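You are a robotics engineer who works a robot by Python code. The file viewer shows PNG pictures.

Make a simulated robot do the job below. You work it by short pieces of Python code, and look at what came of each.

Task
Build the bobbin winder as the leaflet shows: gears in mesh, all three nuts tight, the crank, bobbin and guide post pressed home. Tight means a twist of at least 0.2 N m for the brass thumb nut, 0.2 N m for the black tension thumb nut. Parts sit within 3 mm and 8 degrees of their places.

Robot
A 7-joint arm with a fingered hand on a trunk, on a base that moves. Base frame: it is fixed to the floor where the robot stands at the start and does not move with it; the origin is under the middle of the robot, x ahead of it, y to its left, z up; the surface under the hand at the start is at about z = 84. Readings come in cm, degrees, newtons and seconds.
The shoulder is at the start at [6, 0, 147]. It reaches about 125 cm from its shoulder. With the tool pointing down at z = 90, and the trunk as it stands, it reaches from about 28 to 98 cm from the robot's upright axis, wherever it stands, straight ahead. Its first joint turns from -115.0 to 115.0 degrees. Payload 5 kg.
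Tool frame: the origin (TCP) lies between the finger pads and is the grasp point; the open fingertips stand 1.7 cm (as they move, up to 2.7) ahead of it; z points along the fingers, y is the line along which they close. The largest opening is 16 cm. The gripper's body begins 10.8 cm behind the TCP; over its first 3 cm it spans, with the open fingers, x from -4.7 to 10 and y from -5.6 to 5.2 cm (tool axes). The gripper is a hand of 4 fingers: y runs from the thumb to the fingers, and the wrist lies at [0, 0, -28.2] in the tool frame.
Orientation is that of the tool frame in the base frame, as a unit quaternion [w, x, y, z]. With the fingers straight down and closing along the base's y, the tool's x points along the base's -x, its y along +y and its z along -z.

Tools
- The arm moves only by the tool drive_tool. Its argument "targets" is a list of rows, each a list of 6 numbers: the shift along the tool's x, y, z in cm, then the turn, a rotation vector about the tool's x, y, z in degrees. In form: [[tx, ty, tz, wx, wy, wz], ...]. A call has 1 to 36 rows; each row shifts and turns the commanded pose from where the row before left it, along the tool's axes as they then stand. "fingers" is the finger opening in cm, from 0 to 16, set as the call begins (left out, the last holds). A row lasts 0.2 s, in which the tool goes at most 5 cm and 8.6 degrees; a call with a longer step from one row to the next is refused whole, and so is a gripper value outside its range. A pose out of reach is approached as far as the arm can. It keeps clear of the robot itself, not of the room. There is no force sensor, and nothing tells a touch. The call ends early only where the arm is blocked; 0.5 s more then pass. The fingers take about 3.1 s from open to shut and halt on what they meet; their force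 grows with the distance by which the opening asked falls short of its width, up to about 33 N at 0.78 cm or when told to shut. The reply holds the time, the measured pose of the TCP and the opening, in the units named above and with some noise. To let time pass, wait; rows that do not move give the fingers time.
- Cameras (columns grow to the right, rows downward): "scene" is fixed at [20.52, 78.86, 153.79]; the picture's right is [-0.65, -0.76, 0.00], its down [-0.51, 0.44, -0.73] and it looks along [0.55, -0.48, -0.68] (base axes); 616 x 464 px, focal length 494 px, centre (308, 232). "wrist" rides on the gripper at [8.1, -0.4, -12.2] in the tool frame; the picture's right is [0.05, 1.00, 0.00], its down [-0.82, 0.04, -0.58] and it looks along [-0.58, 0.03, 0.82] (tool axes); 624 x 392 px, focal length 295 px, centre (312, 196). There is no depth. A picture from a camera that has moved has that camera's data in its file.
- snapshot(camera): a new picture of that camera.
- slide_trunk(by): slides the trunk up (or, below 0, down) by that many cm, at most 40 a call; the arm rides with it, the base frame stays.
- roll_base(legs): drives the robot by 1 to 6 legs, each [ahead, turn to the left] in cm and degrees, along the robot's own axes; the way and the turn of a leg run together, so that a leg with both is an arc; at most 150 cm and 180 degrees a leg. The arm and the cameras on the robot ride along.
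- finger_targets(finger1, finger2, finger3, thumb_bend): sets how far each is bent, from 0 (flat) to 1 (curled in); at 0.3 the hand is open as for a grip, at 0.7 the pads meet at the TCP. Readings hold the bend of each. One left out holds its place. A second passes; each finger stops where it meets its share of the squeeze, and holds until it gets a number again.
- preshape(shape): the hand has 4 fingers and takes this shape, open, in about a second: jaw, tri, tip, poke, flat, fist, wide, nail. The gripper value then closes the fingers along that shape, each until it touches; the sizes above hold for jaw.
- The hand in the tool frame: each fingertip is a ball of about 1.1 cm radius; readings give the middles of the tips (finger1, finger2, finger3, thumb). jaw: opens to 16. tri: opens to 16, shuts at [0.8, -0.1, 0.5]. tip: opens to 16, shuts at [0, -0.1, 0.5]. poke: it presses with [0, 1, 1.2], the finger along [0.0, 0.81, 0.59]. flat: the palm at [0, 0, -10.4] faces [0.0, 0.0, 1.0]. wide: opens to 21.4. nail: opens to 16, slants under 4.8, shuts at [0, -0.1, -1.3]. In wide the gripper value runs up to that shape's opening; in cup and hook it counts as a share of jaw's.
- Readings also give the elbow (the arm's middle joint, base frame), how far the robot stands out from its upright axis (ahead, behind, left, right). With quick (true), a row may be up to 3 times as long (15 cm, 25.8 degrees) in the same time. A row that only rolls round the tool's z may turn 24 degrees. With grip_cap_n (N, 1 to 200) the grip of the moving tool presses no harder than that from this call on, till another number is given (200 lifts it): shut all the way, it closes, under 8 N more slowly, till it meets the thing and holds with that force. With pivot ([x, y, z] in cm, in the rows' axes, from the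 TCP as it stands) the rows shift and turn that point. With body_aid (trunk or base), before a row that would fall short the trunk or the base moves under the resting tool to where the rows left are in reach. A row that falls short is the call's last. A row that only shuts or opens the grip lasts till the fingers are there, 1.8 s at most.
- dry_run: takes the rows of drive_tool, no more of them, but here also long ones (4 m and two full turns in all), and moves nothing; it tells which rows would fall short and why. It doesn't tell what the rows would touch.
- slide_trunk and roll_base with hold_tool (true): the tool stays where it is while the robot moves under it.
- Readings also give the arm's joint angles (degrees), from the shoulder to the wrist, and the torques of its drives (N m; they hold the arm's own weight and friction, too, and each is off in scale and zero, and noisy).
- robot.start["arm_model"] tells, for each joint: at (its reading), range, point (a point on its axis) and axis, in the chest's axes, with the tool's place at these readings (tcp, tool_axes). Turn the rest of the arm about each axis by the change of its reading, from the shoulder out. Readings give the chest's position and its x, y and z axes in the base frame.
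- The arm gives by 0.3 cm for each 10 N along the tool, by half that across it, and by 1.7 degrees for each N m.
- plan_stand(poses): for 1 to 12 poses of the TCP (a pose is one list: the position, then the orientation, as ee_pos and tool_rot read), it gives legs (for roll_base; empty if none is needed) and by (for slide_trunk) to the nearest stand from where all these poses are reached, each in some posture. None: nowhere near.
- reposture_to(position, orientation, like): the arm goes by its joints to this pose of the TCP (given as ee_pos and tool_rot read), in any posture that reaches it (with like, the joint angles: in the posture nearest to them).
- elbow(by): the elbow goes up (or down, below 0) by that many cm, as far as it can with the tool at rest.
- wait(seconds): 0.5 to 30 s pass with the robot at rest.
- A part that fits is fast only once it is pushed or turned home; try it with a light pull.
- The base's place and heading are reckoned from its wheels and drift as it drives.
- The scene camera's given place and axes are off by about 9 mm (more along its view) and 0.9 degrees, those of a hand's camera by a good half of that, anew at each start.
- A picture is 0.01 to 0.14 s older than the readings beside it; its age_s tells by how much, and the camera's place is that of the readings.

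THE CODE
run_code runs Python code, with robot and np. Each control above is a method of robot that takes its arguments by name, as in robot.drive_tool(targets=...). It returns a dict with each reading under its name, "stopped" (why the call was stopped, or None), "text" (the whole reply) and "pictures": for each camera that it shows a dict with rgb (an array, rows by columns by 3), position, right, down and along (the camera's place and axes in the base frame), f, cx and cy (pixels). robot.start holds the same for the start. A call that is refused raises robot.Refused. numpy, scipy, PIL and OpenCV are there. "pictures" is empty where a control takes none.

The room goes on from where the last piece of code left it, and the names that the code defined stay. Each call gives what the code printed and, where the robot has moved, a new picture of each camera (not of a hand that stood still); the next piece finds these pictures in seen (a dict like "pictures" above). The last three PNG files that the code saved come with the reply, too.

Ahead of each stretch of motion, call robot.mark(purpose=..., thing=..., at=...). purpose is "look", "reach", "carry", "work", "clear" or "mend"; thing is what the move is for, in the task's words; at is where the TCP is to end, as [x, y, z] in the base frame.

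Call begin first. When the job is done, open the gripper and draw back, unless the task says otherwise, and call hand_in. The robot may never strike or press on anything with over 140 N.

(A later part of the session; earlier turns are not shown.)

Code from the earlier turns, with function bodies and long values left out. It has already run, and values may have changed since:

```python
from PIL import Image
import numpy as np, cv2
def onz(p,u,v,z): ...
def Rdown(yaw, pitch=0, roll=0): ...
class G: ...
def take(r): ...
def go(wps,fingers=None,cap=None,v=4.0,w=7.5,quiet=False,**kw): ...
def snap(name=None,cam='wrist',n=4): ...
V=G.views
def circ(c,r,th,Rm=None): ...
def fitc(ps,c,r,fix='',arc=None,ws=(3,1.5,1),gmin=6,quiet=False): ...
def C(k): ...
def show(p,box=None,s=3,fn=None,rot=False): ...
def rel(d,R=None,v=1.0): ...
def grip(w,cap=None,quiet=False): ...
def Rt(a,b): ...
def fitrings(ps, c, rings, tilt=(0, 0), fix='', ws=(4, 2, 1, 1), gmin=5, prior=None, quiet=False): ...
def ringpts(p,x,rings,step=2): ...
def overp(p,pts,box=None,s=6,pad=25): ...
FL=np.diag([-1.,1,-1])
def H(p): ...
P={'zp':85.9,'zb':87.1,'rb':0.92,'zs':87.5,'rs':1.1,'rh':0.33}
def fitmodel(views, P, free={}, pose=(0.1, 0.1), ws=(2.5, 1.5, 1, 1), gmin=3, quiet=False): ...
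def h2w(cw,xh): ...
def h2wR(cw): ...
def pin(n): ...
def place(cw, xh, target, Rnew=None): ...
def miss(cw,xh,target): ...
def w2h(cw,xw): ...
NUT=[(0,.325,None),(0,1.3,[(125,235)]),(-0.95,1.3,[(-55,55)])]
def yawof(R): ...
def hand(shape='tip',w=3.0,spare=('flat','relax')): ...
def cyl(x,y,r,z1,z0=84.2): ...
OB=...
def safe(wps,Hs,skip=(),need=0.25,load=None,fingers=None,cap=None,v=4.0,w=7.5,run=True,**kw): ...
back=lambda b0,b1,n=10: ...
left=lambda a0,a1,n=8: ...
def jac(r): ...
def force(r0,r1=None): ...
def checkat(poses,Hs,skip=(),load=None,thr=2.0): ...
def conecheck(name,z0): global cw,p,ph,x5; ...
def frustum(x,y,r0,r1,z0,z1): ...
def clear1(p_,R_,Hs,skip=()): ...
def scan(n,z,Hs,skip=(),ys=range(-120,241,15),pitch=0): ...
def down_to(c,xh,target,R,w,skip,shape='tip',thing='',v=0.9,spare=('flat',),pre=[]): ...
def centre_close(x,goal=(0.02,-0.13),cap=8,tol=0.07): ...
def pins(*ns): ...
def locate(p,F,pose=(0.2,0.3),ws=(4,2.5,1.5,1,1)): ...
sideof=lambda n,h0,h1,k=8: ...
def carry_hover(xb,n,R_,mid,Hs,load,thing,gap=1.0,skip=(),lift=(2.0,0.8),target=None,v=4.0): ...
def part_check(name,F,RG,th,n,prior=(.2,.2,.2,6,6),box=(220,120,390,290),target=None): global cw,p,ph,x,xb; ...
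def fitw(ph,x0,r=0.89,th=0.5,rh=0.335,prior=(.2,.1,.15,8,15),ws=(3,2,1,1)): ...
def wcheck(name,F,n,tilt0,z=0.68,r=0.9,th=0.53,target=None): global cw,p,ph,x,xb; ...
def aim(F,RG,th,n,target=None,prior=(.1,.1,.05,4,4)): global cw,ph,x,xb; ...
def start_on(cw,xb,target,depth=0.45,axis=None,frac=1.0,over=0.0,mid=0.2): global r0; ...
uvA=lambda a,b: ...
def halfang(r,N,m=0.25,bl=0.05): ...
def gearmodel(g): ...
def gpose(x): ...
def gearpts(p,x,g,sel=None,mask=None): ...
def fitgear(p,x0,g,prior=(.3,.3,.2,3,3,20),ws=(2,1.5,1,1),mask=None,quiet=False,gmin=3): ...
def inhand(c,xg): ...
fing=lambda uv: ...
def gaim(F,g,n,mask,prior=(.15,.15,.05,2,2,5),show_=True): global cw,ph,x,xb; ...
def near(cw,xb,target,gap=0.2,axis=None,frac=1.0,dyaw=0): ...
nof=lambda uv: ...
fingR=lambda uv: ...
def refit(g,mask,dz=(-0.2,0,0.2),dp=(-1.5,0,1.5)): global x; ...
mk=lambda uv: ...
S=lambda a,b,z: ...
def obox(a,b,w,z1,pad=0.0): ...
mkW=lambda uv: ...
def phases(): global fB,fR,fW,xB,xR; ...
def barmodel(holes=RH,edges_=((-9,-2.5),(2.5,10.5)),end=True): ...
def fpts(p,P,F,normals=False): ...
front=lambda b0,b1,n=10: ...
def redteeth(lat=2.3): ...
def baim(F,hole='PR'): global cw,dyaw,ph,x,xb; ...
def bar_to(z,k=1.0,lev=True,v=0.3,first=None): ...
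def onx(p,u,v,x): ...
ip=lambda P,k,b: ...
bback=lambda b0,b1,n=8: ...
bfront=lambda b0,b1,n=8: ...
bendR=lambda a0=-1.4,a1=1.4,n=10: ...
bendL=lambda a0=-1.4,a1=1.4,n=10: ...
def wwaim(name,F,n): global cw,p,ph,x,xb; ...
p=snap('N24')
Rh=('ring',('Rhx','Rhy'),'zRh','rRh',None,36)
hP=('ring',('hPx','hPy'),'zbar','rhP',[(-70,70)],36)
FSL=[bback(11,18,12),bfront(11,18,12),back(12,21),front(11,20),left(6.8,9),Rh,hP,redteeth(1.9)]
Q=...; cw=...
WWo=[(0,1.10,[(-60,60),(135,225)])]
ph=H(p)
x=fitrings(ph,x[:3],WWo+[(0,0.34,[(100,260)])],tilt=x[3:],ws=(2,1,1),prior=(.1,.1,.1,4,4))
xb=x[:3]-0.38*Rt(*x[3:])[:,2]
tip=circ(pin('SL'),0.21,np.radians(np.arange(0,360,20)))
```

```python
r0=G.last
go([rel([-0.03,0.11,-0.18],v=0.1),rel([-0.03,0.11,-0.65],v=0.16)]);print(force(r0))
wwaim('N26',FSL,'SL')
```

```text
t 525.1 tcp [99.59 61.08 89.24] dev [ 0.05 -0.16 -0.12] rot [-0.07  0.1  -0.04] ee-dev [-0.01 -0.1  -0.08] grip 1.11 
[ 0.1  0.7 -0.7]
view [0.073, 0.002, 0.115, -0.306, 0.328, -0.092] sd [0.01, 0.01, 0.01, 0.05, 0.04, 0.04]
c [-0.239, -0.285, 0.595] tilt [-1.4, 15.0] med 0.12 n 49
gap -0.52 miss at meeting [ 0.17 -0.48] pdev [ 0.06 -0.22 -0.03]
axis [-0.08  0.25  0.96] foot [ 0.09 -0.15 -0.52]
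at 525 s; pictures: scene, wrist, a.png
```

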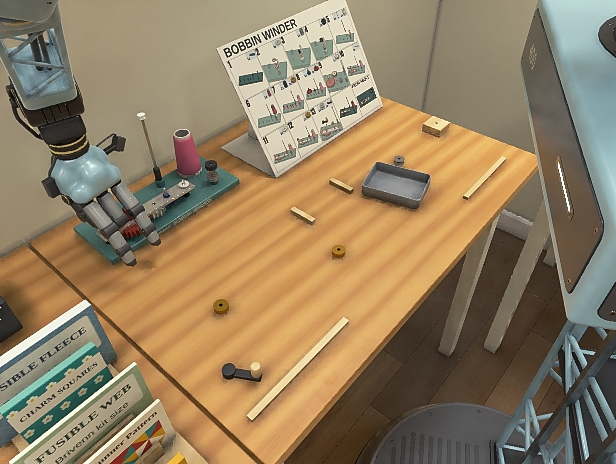

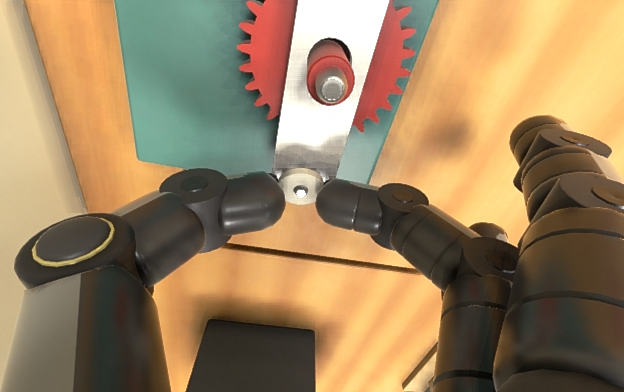

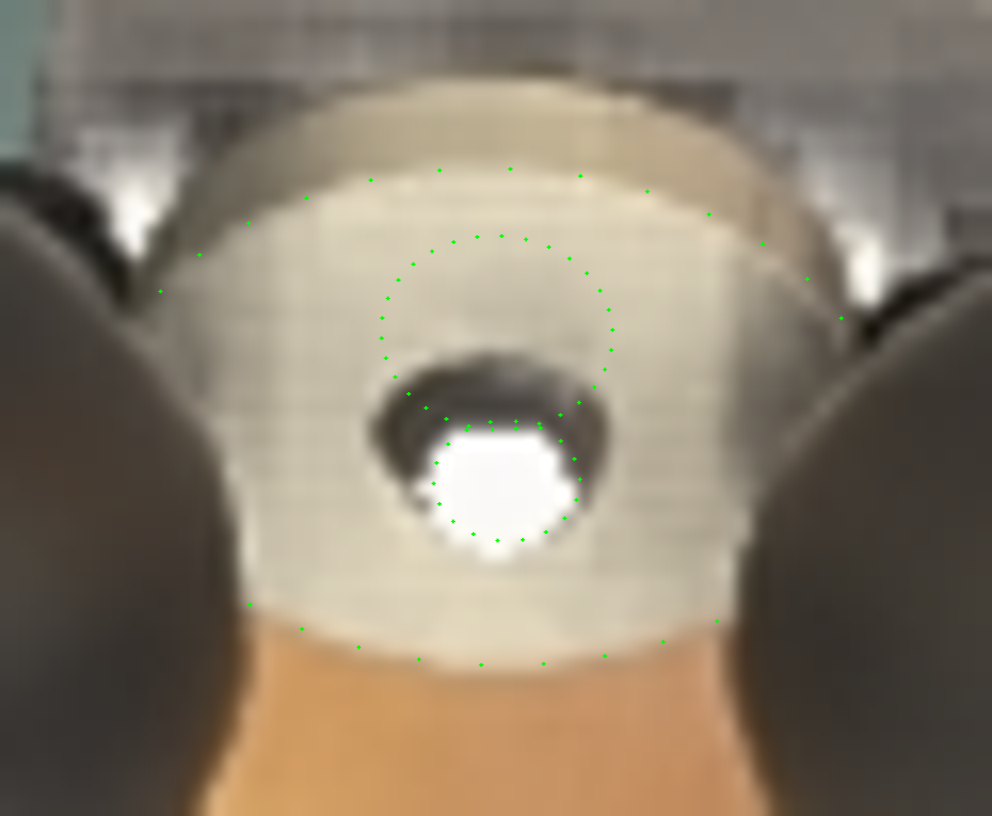

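```python
r0=G.last;go([rel([-0.02,0.0,-0.75],v=0.17)]);print(force(r0))
robot.mark(purpose='clear',thing='white washer',at=(G.p+[-5,0,4]).round(1).tolist())
grip(2.2)
p=snap('N27');cw=locate(p,FSL);ph=H(p);show(p,(255,135,350,225),11,'a.png')
y=fitrings(cw,np.r_[pin('SL')[:2],88.8],[(0,1.10,[(-70,70),(130,230)])],ws=(3,2,1,1),prior=(.1,.1,1,10,10));print(h2w(cw,[0,0,0]))
```

```text
t 526.6 tcp [99.5  61.28 88.59] dev [-0.02  0.04 -0.03] rot [-0.1   0.02 -0.03] ee-dev [0.03 0.01 0.04] grip 1.03 
[ 1.2 -0.8  0.9]
t 528.1 tcp [99.52 61.27 88.58] dev [ 0.    0.04 -0.04] rot [-0.09  0.01 -0.02] ee-dev [ 0.04 -0.    0.03] grip 2.11 
tips [-0.02, 2.1, -1.15] [-0.03, -2.48, -1.29]
view [0.16, -0.063, 0.108, -0.23, 0.379, -0.014] sd [0.01, 0.01, 0.01, 0.05, 0.04, 0.04]
c [99.947, 60.986, 88.791] tilt [0.7, 0.2] med 0.12 n 55
[99.6  61.16 88.67]
at 528 s; pictures: scene, wrist, a.png
```

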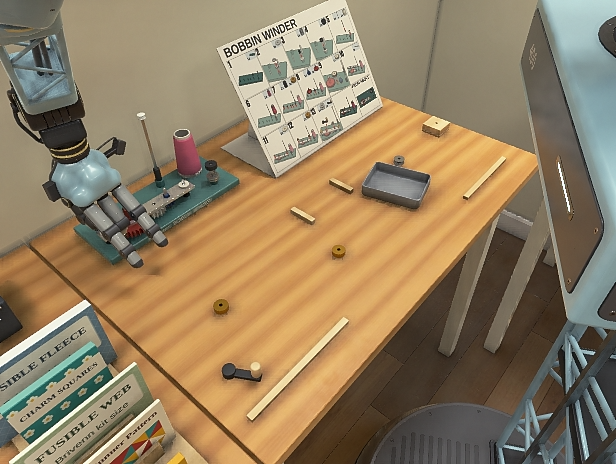

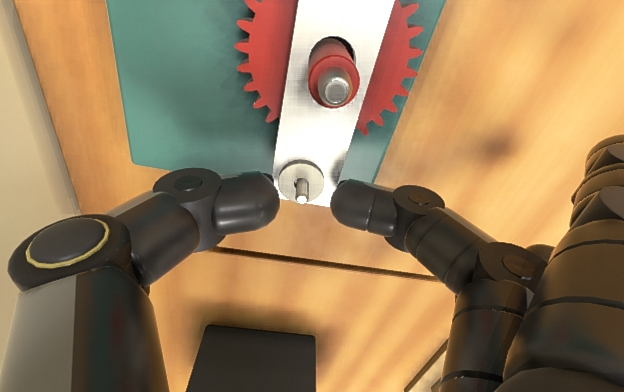

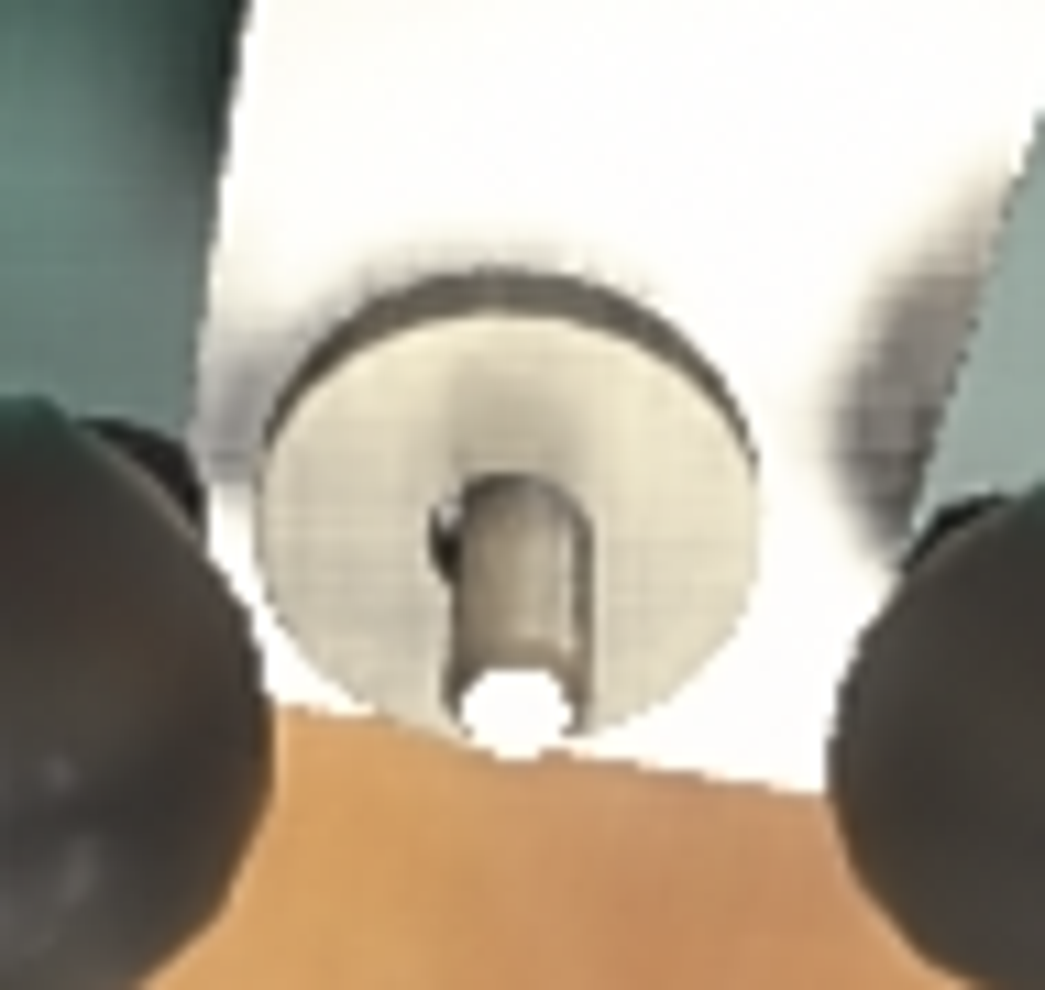

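```python
OB['wwL']=cyl(P['SLx'],P['SLy'],1.11,88.85)
print(list(OB))
def pinpose(n,z,R,pt=(0,-0.13,0.5)): return np.r_[pin(n)[:2],z]-R@np.array(pt)
Ho=hand('tip',3.4,('flat',));Hc=hand('tip',2.6,('flat','relax'))
def cl(n,z,y,pi,ro):
    R=Rdown(y,pi,ro);q=pinpose(n,z,R);sk=(n,('bar','pinch'),('wwR','pinch'),('wwL','pinch'),('spR','pinch'),('spL','pinch'))
    return min(clear1(q,R,Ho,sk),clear1(q,R,Hc,sk))
for ro in (0,-10,10):
    print('roll',ro)
    for y in range(-110,251,10):
        rs=[cl('SR',89.9,y,pi,ro)+(pi,) for pi in range(-40,41,10)]
        bst=max(rs)
        if bst[0]>-0.3:print(y,' '.join('%5.1f'%r[0] for r in rs),bst[1])
```

```text
['table', 'wall', 'plate', 'tension', 'SP', 'SK', 'tray', 'books', 'nutA', 'nutB', 'bob', 'SR', 'PB', 'PW', 'PR', 'SL', 'leaflet', 'post2', 'eyelet', 'sleeve', 'cone', 'spR', 'rail', 'spL', 'knob', 'hub', 'carm', 'bwR', 'bwW', 'bwB', 'blueG', 'blueS', 'redG', 'redS', 'blk1', 'blk2', 'blueH', 'whiteG', 'bar', 'wwR', 'wwL']
roll 0
-90  -2.7  -3.0  -2.5  -1.8  -1.2  -0.2  -0.8  -1.4  -1.7 post2/pinch
-80  -2.5  -2.5  -1.8  -1.5  -0.2  -0.6  -0.8  -1.5  -1.3 post2/pinch
-70  -4.9  -1.6  -1.7  -0.3  -0.5  -0.5  -1.6  -1.2  -0.6 post2/pinch
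-60  -4.8  -1.7  -0.6  -0.6  -0.3  -1.8  -1.1  -0.2   0.3 post2/spare
-50  -2.6  -1.1  -0.8  -0.3  -1.5  -0.9   0.2   0.9   1.0 plate/spare
-40  -5.1  -2.3  -0.5  -1.3  -1.1   0.3   1.4   1.2   0.9 post2/spare
-30  -7.2  -3.9  -0.9  -1.8  -0.1   0.9   0.8   0.5   0.1 bar/spare
-20  -8.9  -5.2  -1.3  -1.6   0.2  -0.1  -0.6  -0.8  -0.9 eyelet/body
10 -10.8  -6.7  -2.2  -0.8  -0.5  -0.4  -0.4  -0.3  -0.2 blueS/pinch
20 -10.3  -6.3  -1.9  -1.3  -1.1  -0.7  -0.2   0.1  -0.3 tension/pinch
30  -9.3  -5.5  -2.0  -1.0  -0.1   0.6   0.7   0.4  -0.1 blueS/pinch
40  -7.7  -4.3  -1.5  -1.4  -0.9  -0.2   0.5   0.9   0.3 tension/pinch
50  -5.7  -2.7  -1.4  -1.6  -1.3  -1.0  -0.5   0.1   0.7 cone/pinch
80  -1.8  -1.7  -1.0   0.0   0.0  -0.3  -1.2  -2.0  -2.5 post2/pinch
90  -0.6  -1.3  -1.5  -0.7   0.3   0.6  -0.5  -1.6  -2.5 cone/pinch
100   0.5  -0.1  -0.8  -1.2  -0.7   0.2   0.3  -1.0  -2.2 post2/pinch
110   1.3   1.0   0.3  -0.6  -1.1  -0.8  -0.0  -0.5  -4.7 sleeve/pinch
120   1.8   1.7   1.4   0.4  -0.5  -1.2  -1.1  -0.6  -4.9 blueS/pinch
130   1.1   1.5   1.8   1.0   0.3  -0.5  -1.4  -1.5  -2.4 blueS/pinch
140   0.5   0.9   1.2   1.3  -0.1   0.1  -0.9  -2.1  -4.9 eyelet/body
150  -0.0   0.4   0.6   0.7  -0.1  -1.0  -0.9  -3.8  -7.1 tension/spare
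160  -0.4  -0.2   0.1   0.4   0.1  -1.7  -1.3  -5.1  -8.8 blueS/pinch
170  -0.7  -0.5  -0.3  -0.1  -0.0  -1.5  -1.7  -6.1 -10.0 tension/pinch
190  -0.4  -0.3  -0.2  -0.5  -1.4  -1.7  -2.5  -6.7 -10.8 blueS/pinch
roll -10
-60  -4.2  -2.6  -1.5  -1.3  -0.9  -1.8  -0.8  -0.1  -0.2 post2/spare
-50  -6.6  -4.4  -1.9  -1.4  -1.7  -0.7   0.4   0.0  -0.2 post2/spare
-40  -8.5  -5.8  -2.7  -1.3  -1.6   0.3   0.4   0.0  -0.2 plate/spare
-30 -10.0  -6.7  -3.2  -2.0  -0.8   0.5   0.4   0.0  -0.2 whiteG/spare
30  -7.0  -3.3  -2.1  -1.3  -1.3  -0.8  -0.2   0.4  -0.1 bar/spare
40  -4.8  -1.4  -0.9  -0.7   0.1  -0.1   0.2   0.6   0.5 bar/spare
50  -2.1  -1.0   0.1  -0.1  -0.0   0.2   0.6   1.2   0.9 blueG/pinch
60  -1.7  -0.9   0.3   0.6   0.1  -0.2  -0.1   0.3   0.8 cone/pinch
70  -1.6  -0.9  -0.0   1.2   0.5  -0.1  -0.6  -0.6  -0.3 post2/pinch
80  -0.6  -0.9  -0.5   0.4   1.2   0.2  -0.6  -1.2  -1.3 cone/pinch
90   0.5  -0.1  -0.4  -0.1   0.8   0.9  -0.2  -1.2  -1.9 cone/pinch
100   1.5   1.0   0.3  -0.1   0.2   0.9   0.5  -0.8  -1.9 table/spare
110   1.5   1.7   1.1   0.4  -0.0   0.2   0.9  -0.2  -1.6 table/spare
120   1.4   1.7   2.1   1.1   0.3  -0.1   0.1   0.1  -3.5 table/spare
130   0.9   1.4   1.7   2.0   0.9   0.0  -0.5  -1.3  -6.0 post2/pinch
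140   0.5   0.9   1.3   1.2   1.0   0.6  -0.4  -1.2  -4.0 blueS/pinch
150   0.1   0.4   0.5   0.4   0.3   0.1  -0.1  -0.9  -3.8 tension/spare
160  -0.2   0.1   0.2   0.0  -0.2  -0.4  -0.6  -2.7  -6.3 tension/pinch
170  -0.2  -0.3  -0.4  -0.5  -0.5  -0.6  -0.7  -4.4  -8.3 plate/spare
roll 10
-100  -2.5  -2.7  -3.1  -3.1  -2.2  -1.3  -0.6  -0.3  -1.7 post2/spare
-90  -2.9  -3.2  -2.6  -1.8  -1.2  -0.0   0.2  -1.1  -1.4 post2/pinch
-80  -2.9  -2.7  -2.0  -1.3   0.1   0.5  -0.7  -1.4  -1.4 post2/pinch
-70  -2.7  -1.9  -1.5  -0.1   0.6  -0.4  -1.6  -1.3  -0.5 post2/pinch
-60  -3.7  -1.5  -0.5   0.5  -0.2  -1.5  -1.1  -0.2   0.5 post2/spare
-50  -6.0  -1.3   0.1  -0.3  -1.5  -1.0   0.1   1.0   1.3 blueS/pinch
-40  -3.7  -1.1  -0.3  -1.3  -1.1   0.2   1.4   1.1   0.7 post2/spare
-30  -4.0  -0.8  -1.0  -1.7  -0.1   0.8   0.9   0.6   0.2 blueS/pinch
-20  -6.4  -2.8  -1.5  -1.0  -0.1   0.2   0.2  -0.5  -0.9 redS/spare
-10  -8.4  -4.5  -1.8  -0.5  -0.4  -0.3  -0.2  -0.7  -0.5 redS/spare
10 -10.8  -6.8  -2.3  -0.8  -0.1  -0.3  -0.5  -0.7  -0.9 tension/pinch
20 -11.2  -7.2  -2.9  -0.5   0.3   0.2  -0.2  -0.5  -0.8 blueS/pinch
30 -11.0  -7.3  -3.2  -1.4  -0.6   0.2   0.5   0.0  -0.4 tension/pinch
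40 -10.2  -6.9  -3.1  -2.3  -1.7  -1.0  -0.3   0.3   0.3 cone/pinch
100  -0.5  -1.0  -1.6  -2.0  -1.1  -1.4   0.1  -1.3  -6.0 eyelet/body
110   0.5   0.2  -0.6  -1.3  -2.0  -1.5  -0.8  -0.3  -3.8 sleeve/pinch
120   1.2   1.1   0.4  -1.3  -0.9  -1.8  -1.9  -2.4  -4.0 sleeve/pinch
130   1.5   1.7   1.1  -0.6  -1.7  -1.4  -2.1  -4.2  -6.4 eyelet/cam
140   0.8   1.0   0.6   0.3  -1.6  -1.3  -2.5  -5.6  -8.4 blueS/pinch
150   0.1   0.3   0.4  -0.2  -0.8  -2.0  -3.0  -6.6  -9.8 eyelet/cam
160  -0.6  -0.3  -0.0  -1.0   0.0  -1.3  -3.2  -7.2 -10.8 eyelet/cam
200  -0.0  -0.1  -0.3  -0.9  -1.9  -2.7  -3.2  -5.0  -9.0 blueS/pinch
at 528 s; pictures: none, as the robot has not moved
```

```python
for k in ('L1','L2','L3','LM1','LM2','LM3'):print(k,V[k]['rgb'].shape,np.round(V[k]['position'],1))
W_=Image.new('RGB',(624*3,392))
for i,k in enumerate(('L1','L2','L3')):W_.paste(show(V[k],None,1),(624*i,0))
W_.save('a.png')
```

```text
L1 (392, 624, 3) [ 84.2  11.8 108.9]
L2 (392, 624, 3) [ 86.2  -1.8 108.3]
L3 (392, 624, 3) [ 87.1 -11.8 108.2]
LM1 (392, 624, 3) [85.7 35.1 97.8]
LM2 (392, 624, 3) [86.6 28.  95. ]
LM3 (392, 624, 3) [99.1 35.6 94.9]
at 528 s; pictures: a.png
```

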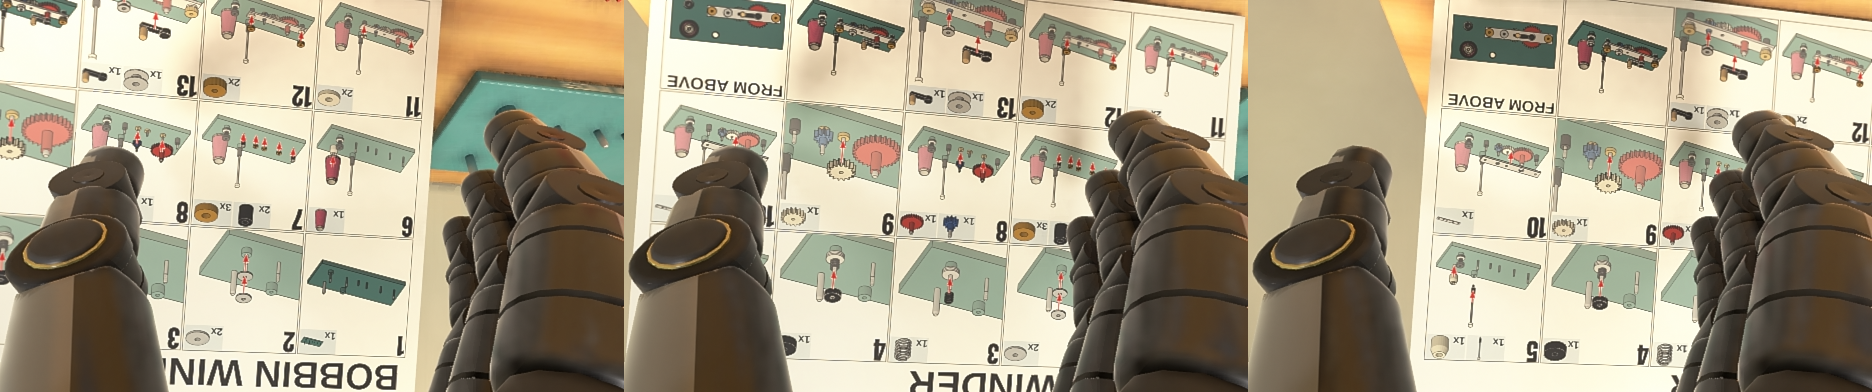

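```python
print(' | '.join('%d %.1f %s'%((y,)+cl('SL',89.9,y,0,0)) for y in range(-110,251,10)))
for k in ('N1b','N1c','T4a','T4e','T4ia','T4ib','T4j1b','T4k0a','T4k0b','T4l0a','T4l0b','T4m'):
    r=V[k]['read'];print(k,r['clock'],r['grip_width'],r['fingertips'],round(yawof(V[k]['cmd'][1])),V[k]['cmd'][0].round(2),r['joint torques'][6])
ims=[show(V[k],(255,140,355,240),4.5) for k in ('N1b','N1c','T4a','T4c','T4e','T4ib','T4k0b','T4m')]
W_=Image.new('RGB',(1800,900))
for i,im in enumerate(ims):W_.paste(im,(450*(i%4),450*(i//4)))
W_.save('a.png')
```

```text
-110 0.8 wall/spare | -100 0.4 wall/spare | -90 0.5 wall/spare | -80 0.6 wall/spare | -70 0.4 wall/spare | -60 0.6 wall/spare | -50 1.1 redG/pinch | -40 1.0 redG/pinch | -30 0.8 redS/pinch | -20 0.1 redS/pinch | -10 -0.5 redS/pinch | 0 -0.9 redS/pinch | 10 -0.9 redS/pinch | 20 -0.6 redS/pinch | 30 0.0 redS/pinch | 40 0.7 redS/pinch | 50 1.0 redG/pinch | 60 1.1 redG/pinch | 70 1.2 redG/pinch | 80 1.4 redG/pinch | 90 1.7 redG/pinch | 100 1.7 redG/pinch | 110 1.5 redG/pinch | 120 1.3 redG/pinch | 130 1.1 redG/pinch | 140 1.0 redG/pinch | 150 1.0 redS/pinch | 160 0.2 redS/pinch | 170 -0.6 redS/pinch | 180 -1.2 redS/pinch | 190 -1.3 redS/pinch | 200 -0.7 redS/pinch | 210 0.1 redS/pinch | 220 0.9 redS/pinch | 230 1.0 redG/pinch | 240 1.1 redG/pinch | 250 0.8 wall/spare
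N1b 85.5 4.06 [[2.98, 12.28, -1.29], [0.04, 3.07, 0.62], [-3.03, 12.44, -1.42], [-0.03, -3.32, 0.46]] 15 [61.04 14.89 85.77] 0.18
N1c 87.2 2.21 [[2.95, 10.78, -0.19], [-0.02, 1.91, 0.51], [-3.03, 11.16, -0.54], [0.01, -2.27, 0.43]] 15 [61.04 14.89 85.77] 0.2
T4a 91.8 2.21 [[2.97, 10.25, 0.17], [-0.02, 1.91, 0.51], [-2.92, 9.51, 0.4], [-0.02, -2.3, 0.27]] 60 [101.    34.79  93.75] 0.09
T4e 97.7 2.24 [[2.97, 10.25, 0.17], [0.07, 1.98, 0.61], [-2.92, 9.51, 0.4], [-0.07, -2.16, 0.34]] -20 [101.5   35.48  91.44] 0.14
T4ia 116.4 2.03 [[2.97, 12.07, -0.99], [-0.01, 1.9, 0.62], [-3.02, 11.67, -0.8], [-0.03, -2.29, 0.44]] 65 [101.59  35.46  91.17] 0.03
T4ib 120.2 2.07 [[3.03, 9.98, 0.29], [-0.01, 1.9, 0.62], [-3.03, 10.85, -0.05], [-0.03, -2.35, 0.25]] -145 [101.59  35.46  91.12] 0.02
T4j1b 139.7 2.16 [[3.0, 9.52, 0.48], [-0.02, 1.95, 0.54], [-2.95, 9.37, 0.38], [0.04, -2.17, 0.42]] -145 [101.59  35.46  90.98] 0.05
T4k0a 145.4 2.01 [[2.99, 11.42, -0.6], [0.04, 1.94, 0.64], [-2.99, 11.41, -0.55], [0.03, -2.28, 0.39]] 65 [101.59  35.46  90.95] 0.19
T4k0b 149.3 2.0 [[3.07, 9.89, 0.3], [0.04, 1.94, 0.64], [-3.07, 9.83, 0.3], [-0.04, -2.16, 0.4]] -145 [101.59  35.46  90.92] 0.2
T4l0a 155.3 2.17 [[2.98, 11.1, -0.28], [-0.07, 1.95, 0.58], [-2.96, 11.11, -0.31], [-0.03, -2.28, 0.43]] 65 [101.59  35.46  91.  ] 0.13
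T4l0b 159.1 2.08 [[2.99, 9.81, 0.32], [-0.07, 1.95, 0.58], [-3.01, 9.44, 0.45], [-0.02, -2.21, 0.38]] -145 [101.59  35.46  90.98] 0.39
T4m 160.7 2.08 [[3.03, 9.6, 0.51], [-0.07, 1.95, 0.58], [-3.01, 9.44, 0.45], [0.08, -2.19, 0.28]] -157 [101.59  35.46  90.98] 0.45
at 528 s; pictures: a.png
```

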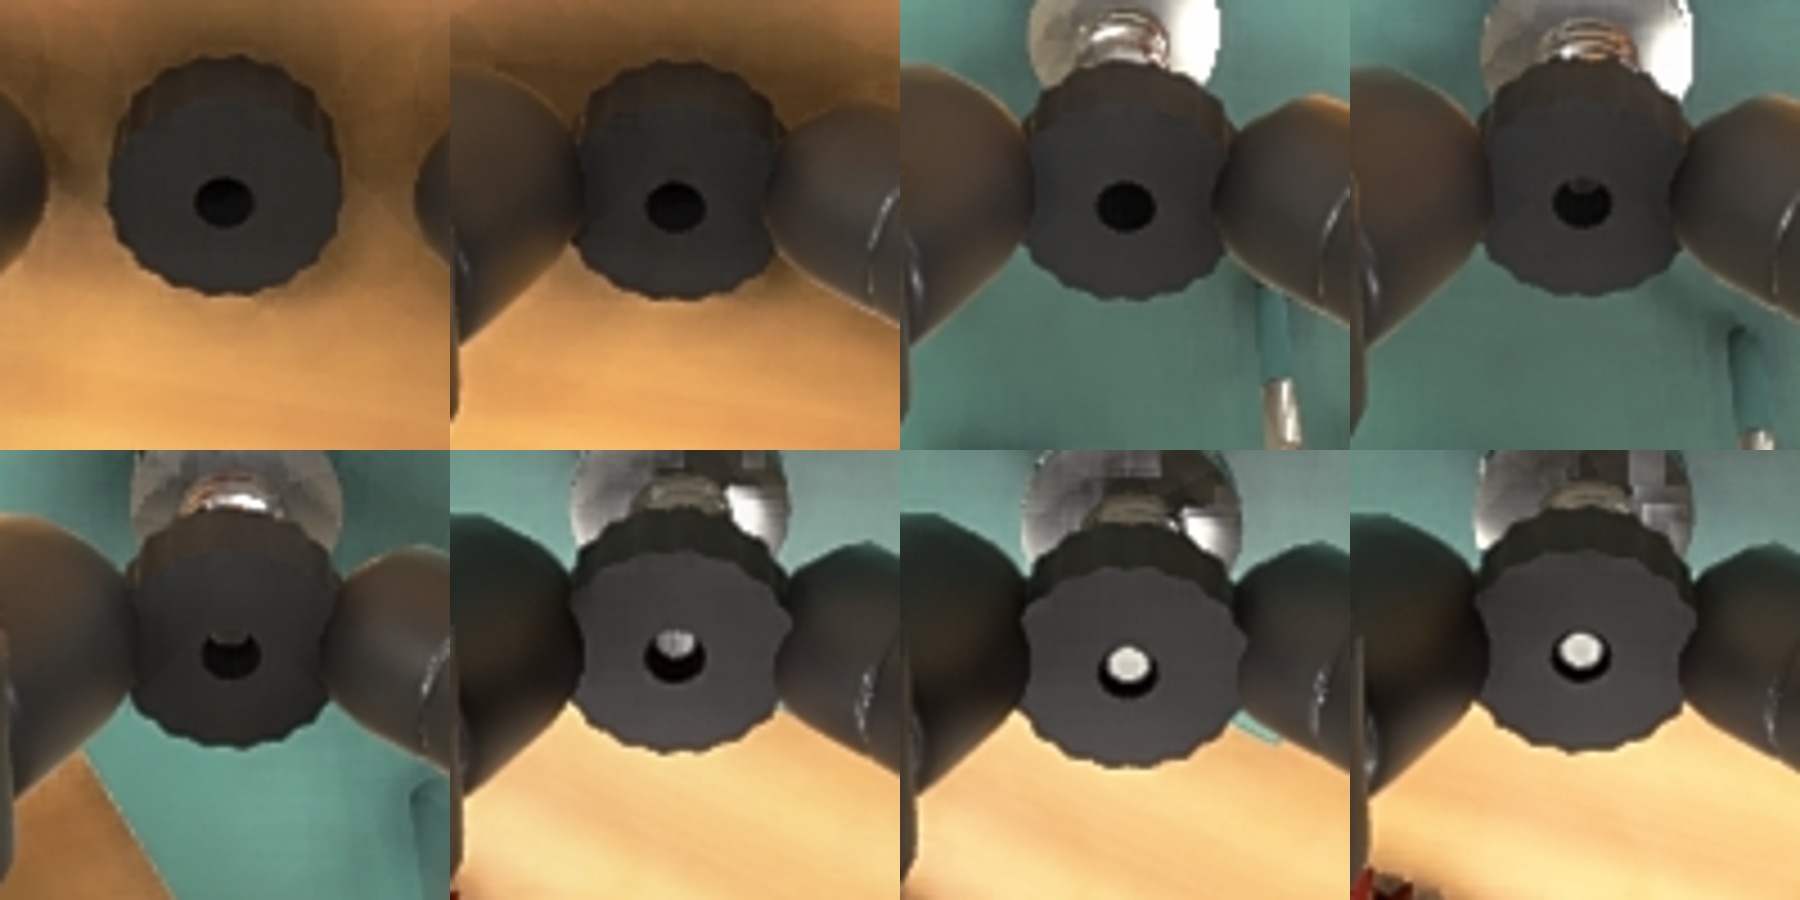

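```python
tA=np.array([72.5,53.8,85.54]);R_=Rdown(145)
robot.mark(purpose='clear',thing='white washer',at=(G.p+[-7,-1,6.5]).round(1).tolist())
safe([rel([0,0,2.2],v=1.2),(G.p+[-7,-1,6.5],Rdown(115),3)],hand('nail',2.2,('flat',)),skip=(('bar','pinch'),('wwL','pinch'),('SL','pinch')))
h=tA+[0,0,2.6]-R_@FL@np.array([0,-0.13,0])
robot.mark(purpose='reach',thing='brass thumb nut',at=(tA+[0,0,0.1]).round(1).tolist())
print(clear1(G.p,G.R,hand('tip',16)))
take(robot.preshape(shape='tip'))
safe([(h+[2,0.5,3.5],R_,3.0),(h,R_,1.2)],hand('tip',10,('flat',)),skip=('nutA',),fingers=3.8)
p=snap('U1');c=C(p);ph=H(p);show(p,(240,110,370,240),8,'a.png');print(G.last['grip_width'],G.last['joint angles'])
```

```text
clear: spL/pinch 1.3@0, redG/pinch 2.0@0 of 7
t 529.9 tcp [92.56 60.22 95.27] dev [ 0.04 -0.02  0.16] rot [-0.14  0.33 -0.35] ee-dev [0.03 0.02 0.13] grip 2.15 
(np.float64(4.653218131087199), 'SL/pinch')
clear: all > 2.0 of 12
t 533.7 tcp [72.43 53.81 88.32] dev [-0.    0.11  0.18] rot [-0.26  0.09 -0.49] ee-dev [0.06 0.02 0.26] grip 3.72 
3.72 [13.6, 67.3, 8.9, 115.7, -106.7, 8.8, -102.4]
at 534 s; pictures: scene, wrist, a.png
```

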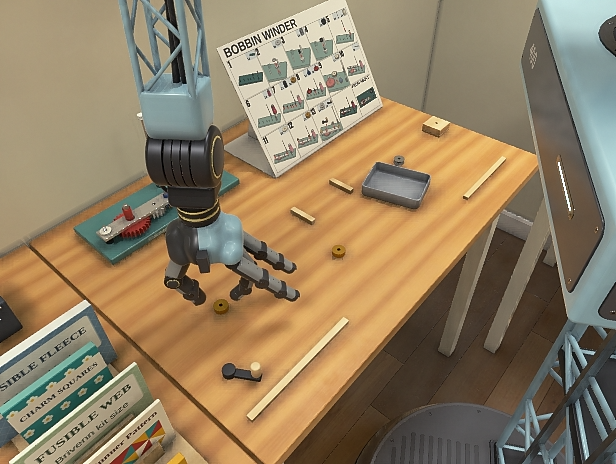

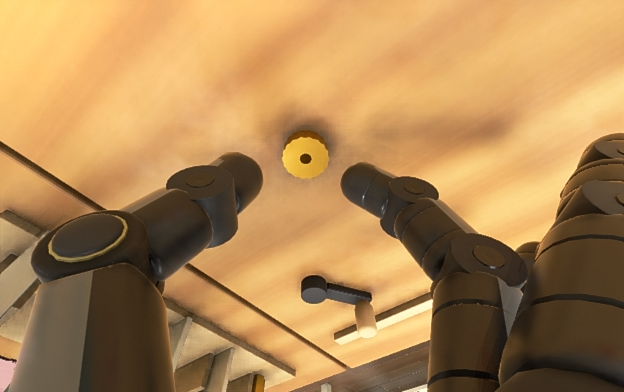

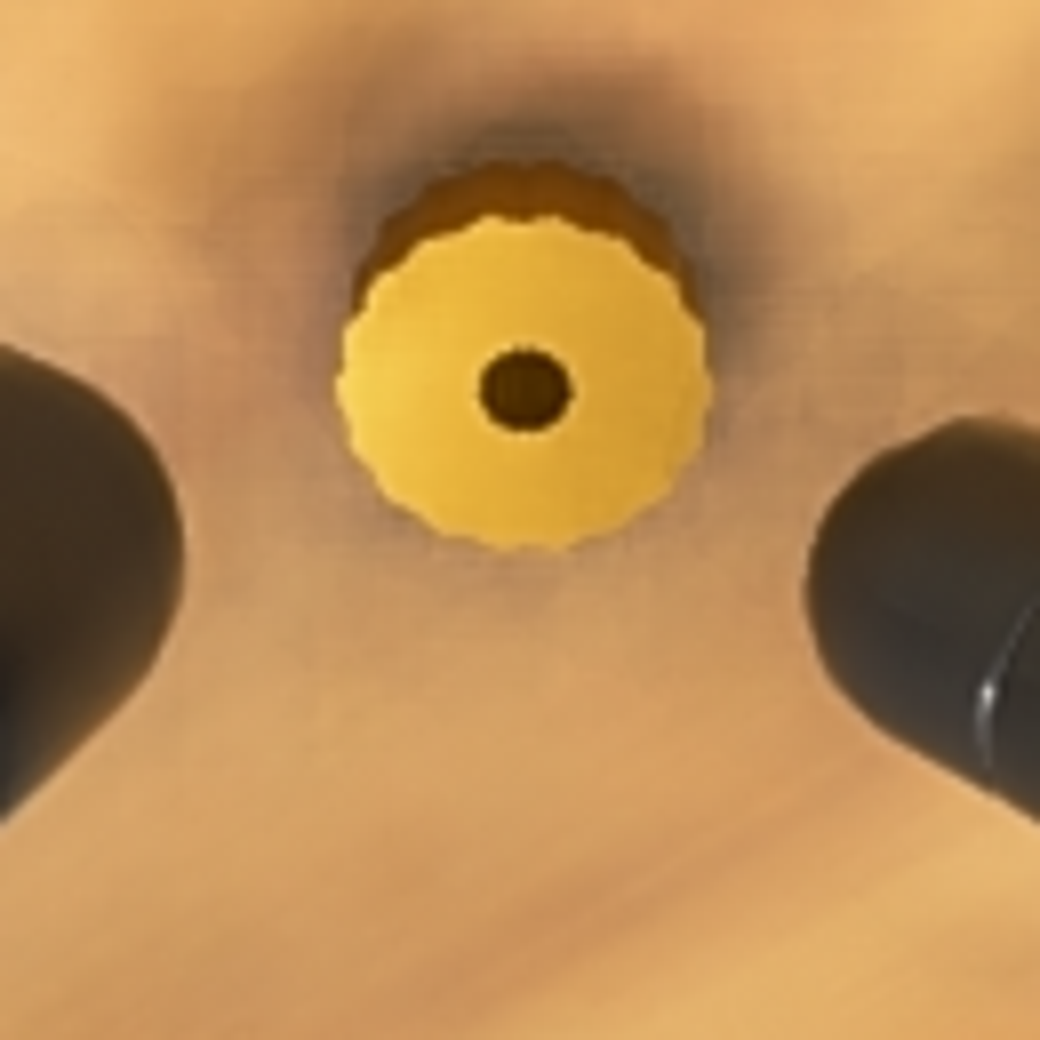

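```python
xk=fitrings(H('N1c'),[0,-0.13,-0.3],NUT,prior=(.3,.3,.5,2,2));xk=fitrings(H('N1b'),[0,-0.13,-0.3],NUT,prior=(.3,.3,.5,2,2))
NB=[(0,0.325,None),(0,1.29,None),(-0.95,1.29,[(-50,50)])]
x0=w2h(c,onz(c,305.6,158.8,85.54));x=fitrings(ph,x0,NB,fix='ab',ws=(2,1,1));print(h2w(c,x[:3]))
x=fitrings(ph,x0,NB,fix='abz',ws=(2,1,1));tA=h2w(c,x[:3]);print(tA)
a=fitc(ph,x[:3],1.3,fix='z',ws=(2,1));e=fitc(ph,a[:3]-[0,0,.95],a[3],fix='xyr',arc=[(-45,45)],ws=(2,1))
overp(ph,ringpts(ph,x,NB,1),s=12,pad=14).save('a.png')
```

```text
c [0.126, -0.089, -0.289] tilt [1.1, 0.5] med 0.16 n 87
c [0.103, -0.104, -0.35] tilt [0.4, 0.7] med 0.13 n 87
c [-0.08, -0.118, -2.728] tilt [0.0, 0.0] med 0.23 n 129
[72.55 53.84 85.59]
c [-0.051, -0.117, -2.781] tilt [0.0, 0.0] med 0.18 n 129
[72.53 53.86 85.54]
c [-0.053, -0.12, -2.781] r 1.294 med 0.30 n 72
c [-0.053, -0.12, -3.761] r 1.294 med 0.23 n 19
at 534 s; pictures: a.png
```

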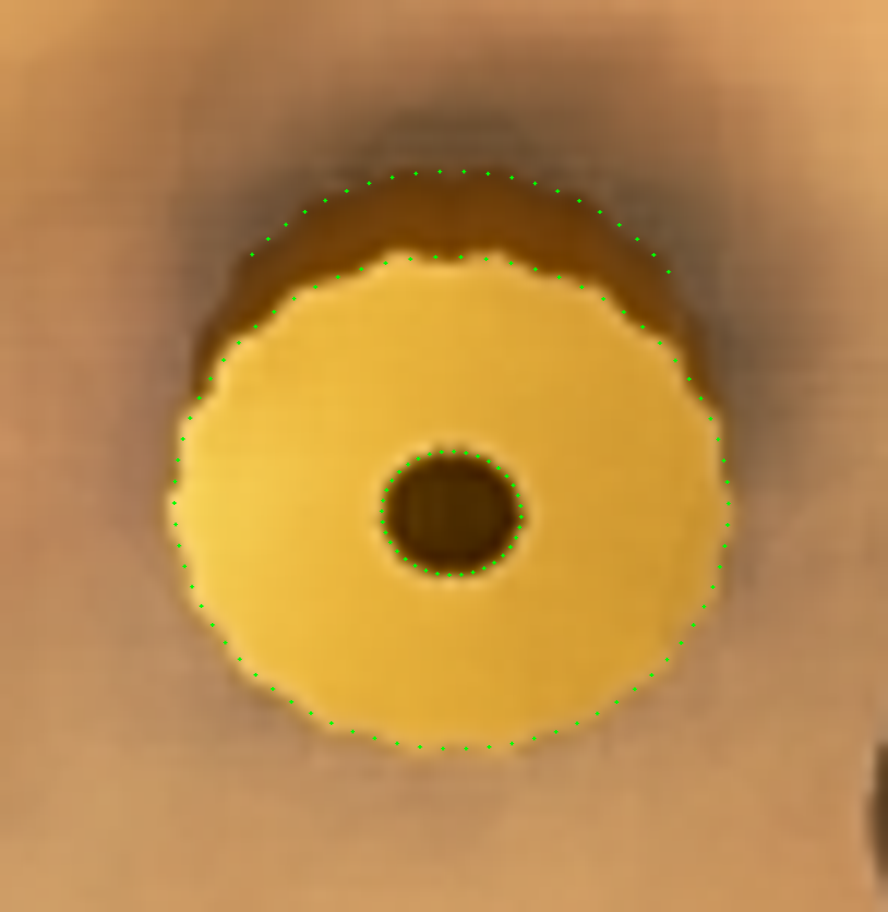

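```python
r0=G.last
pn,Rn=place(c,[0.02,-0.13,-0.27],tA,G.R);go([(pn+[0,0,1.0],Rn,1.3),(pn,Rn,0.45)]);print(force(r0))
p=snap('U2');ph=H(p);x=fitrings(ph,[0.02,-0.13,-0.27],NB,fix='ab',ws=(3,2,1,1));print(G.last['fingertips'])
overp(ph,ringpts(ph,x,NB,1),s=10,pad=24).save('a.png')
```

```text
t 535.2 tcp [72.39 53.66 85.93] dev [-0.08  0.03  0.3 ] rot [-0.11  0.04 -0.46] ee-dev [-0.08  0.07  0.31] grip 3.79 
[ 0.6 -1.4 -5.1]
c [-0.106, -0.199, -0.232] tilt [0.0, 0.0] med 0.22 n 129
[[3.01, 12.54, -1.57], [0.02, 2.88, 0.58], [-2.96, 12.37, -1.49], [0.02, -3.22, 0.29]]
at 535 s; pictures: scene, wrist, a.png
```

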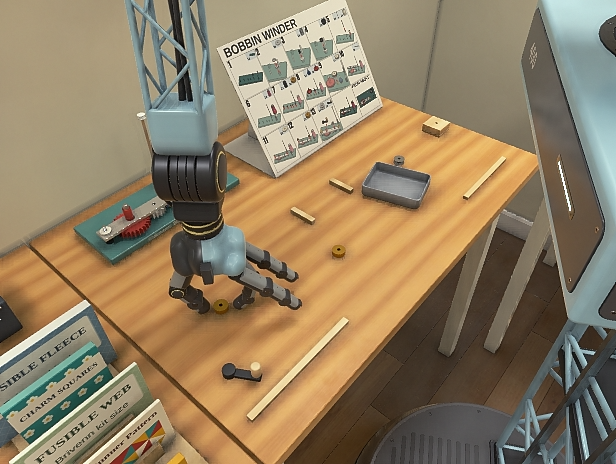

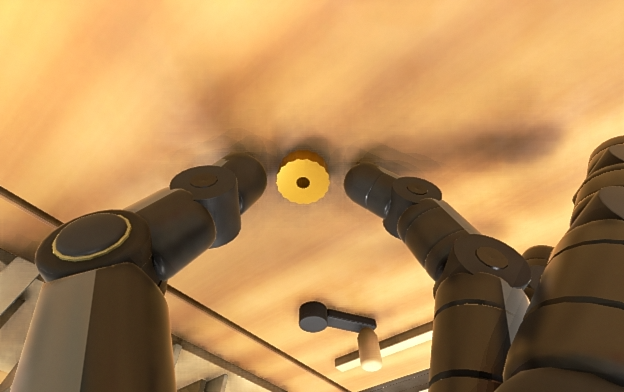

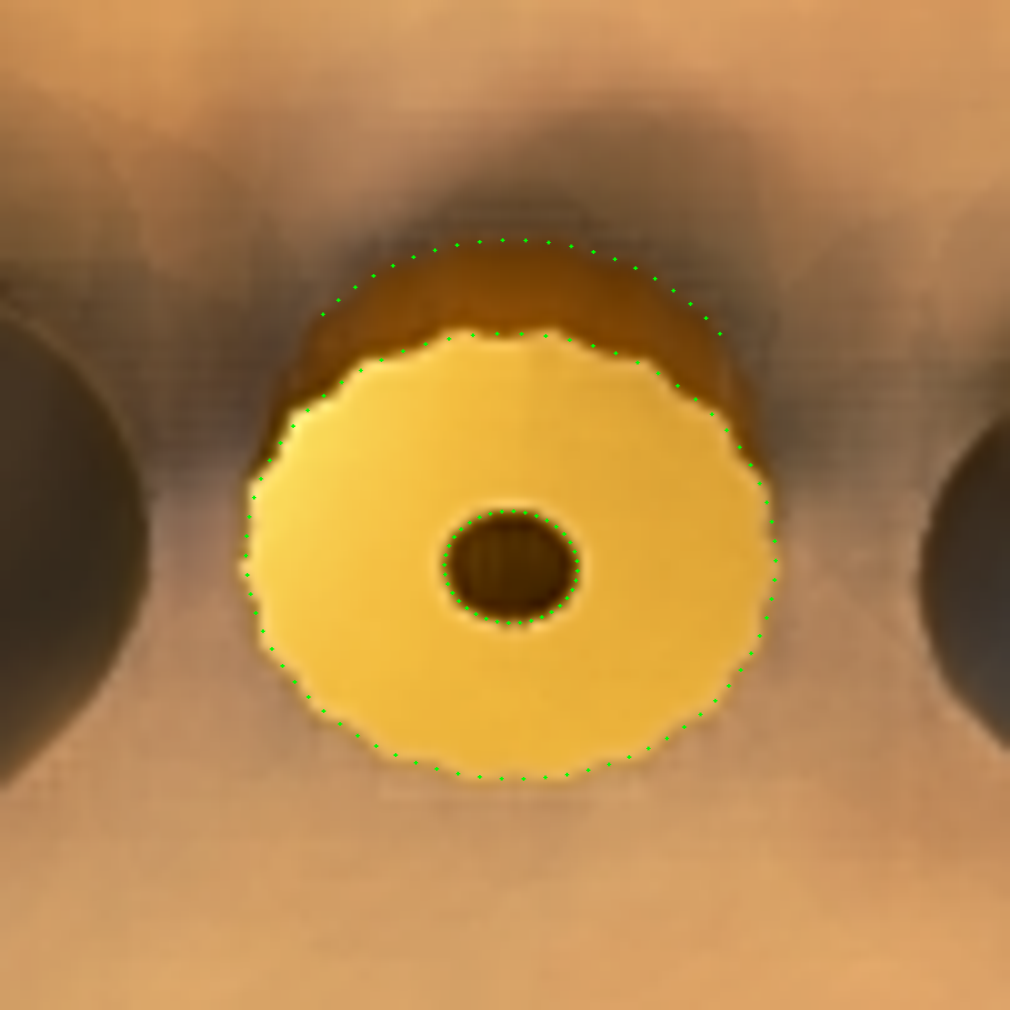

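```python
r=grip(0,12);OB.pop('nutA',None)
p=snap('U3');ph=H(p);NBh=[(0,0.325,None),(0,1.29,[(-60,60),(120,240)]),(-0.95,1.29,[(-50,50)])]
x=fitrings(ph,x[:3],NBh,prior=(.3,.3,.15,5,5),ws=(3,2,1,1))
overp(ph,ringpts(ph,x,NBh,1),s=10,pad=24).save('a.png')
if r['grip_width']>1.8 and np.abs(x[3:]).max()<5:
    R_=Rdown(150);xb=x[:3]-1.4*Rt(*x[3:])[:,2]
    carry_hover(xb,'SL',R_,lambda h:[(G.p+[6,2,7],Rdown(146),3),(h+[-4,0,2.0],R_,4)],hand('tip',2.4),[(0,-0.13,0.8,1.3)],'brass thumb nut',gap=0.7,skip=('SL',))
    p=snap('U4');show(p,(130,0,470,330),4,'b.png')
```

```text
t 536.9 tcp [72.68 53.59 85.79] dev [ 0.21 -0.04  0.16] rot [-0.03 -0.13 -0.39] ee-dev [0.06 0.04 0.16] grip 2.24 
tips [-0.06, 1.83, 0.58] [0.11, -2.57, 0.41]
c [-0.01, -0.276, -0.188] tilt [-0.0, 0.5] med 0.18 n 112
clear: redS/pinch 1.0@14, wwL/load 1.5@14, bar/load 1.8@14 of 15
t 540.5 tcp [100.28  60.38  92.39] dev [ 0.11 -0.15 -0.02] rot [-0.13  0.48 -0.42] ee-dev [ 0.07 -0.1  -0.02] grip 2.19
at 541 s; pictures: scene, wrist, a.png, b.png
```

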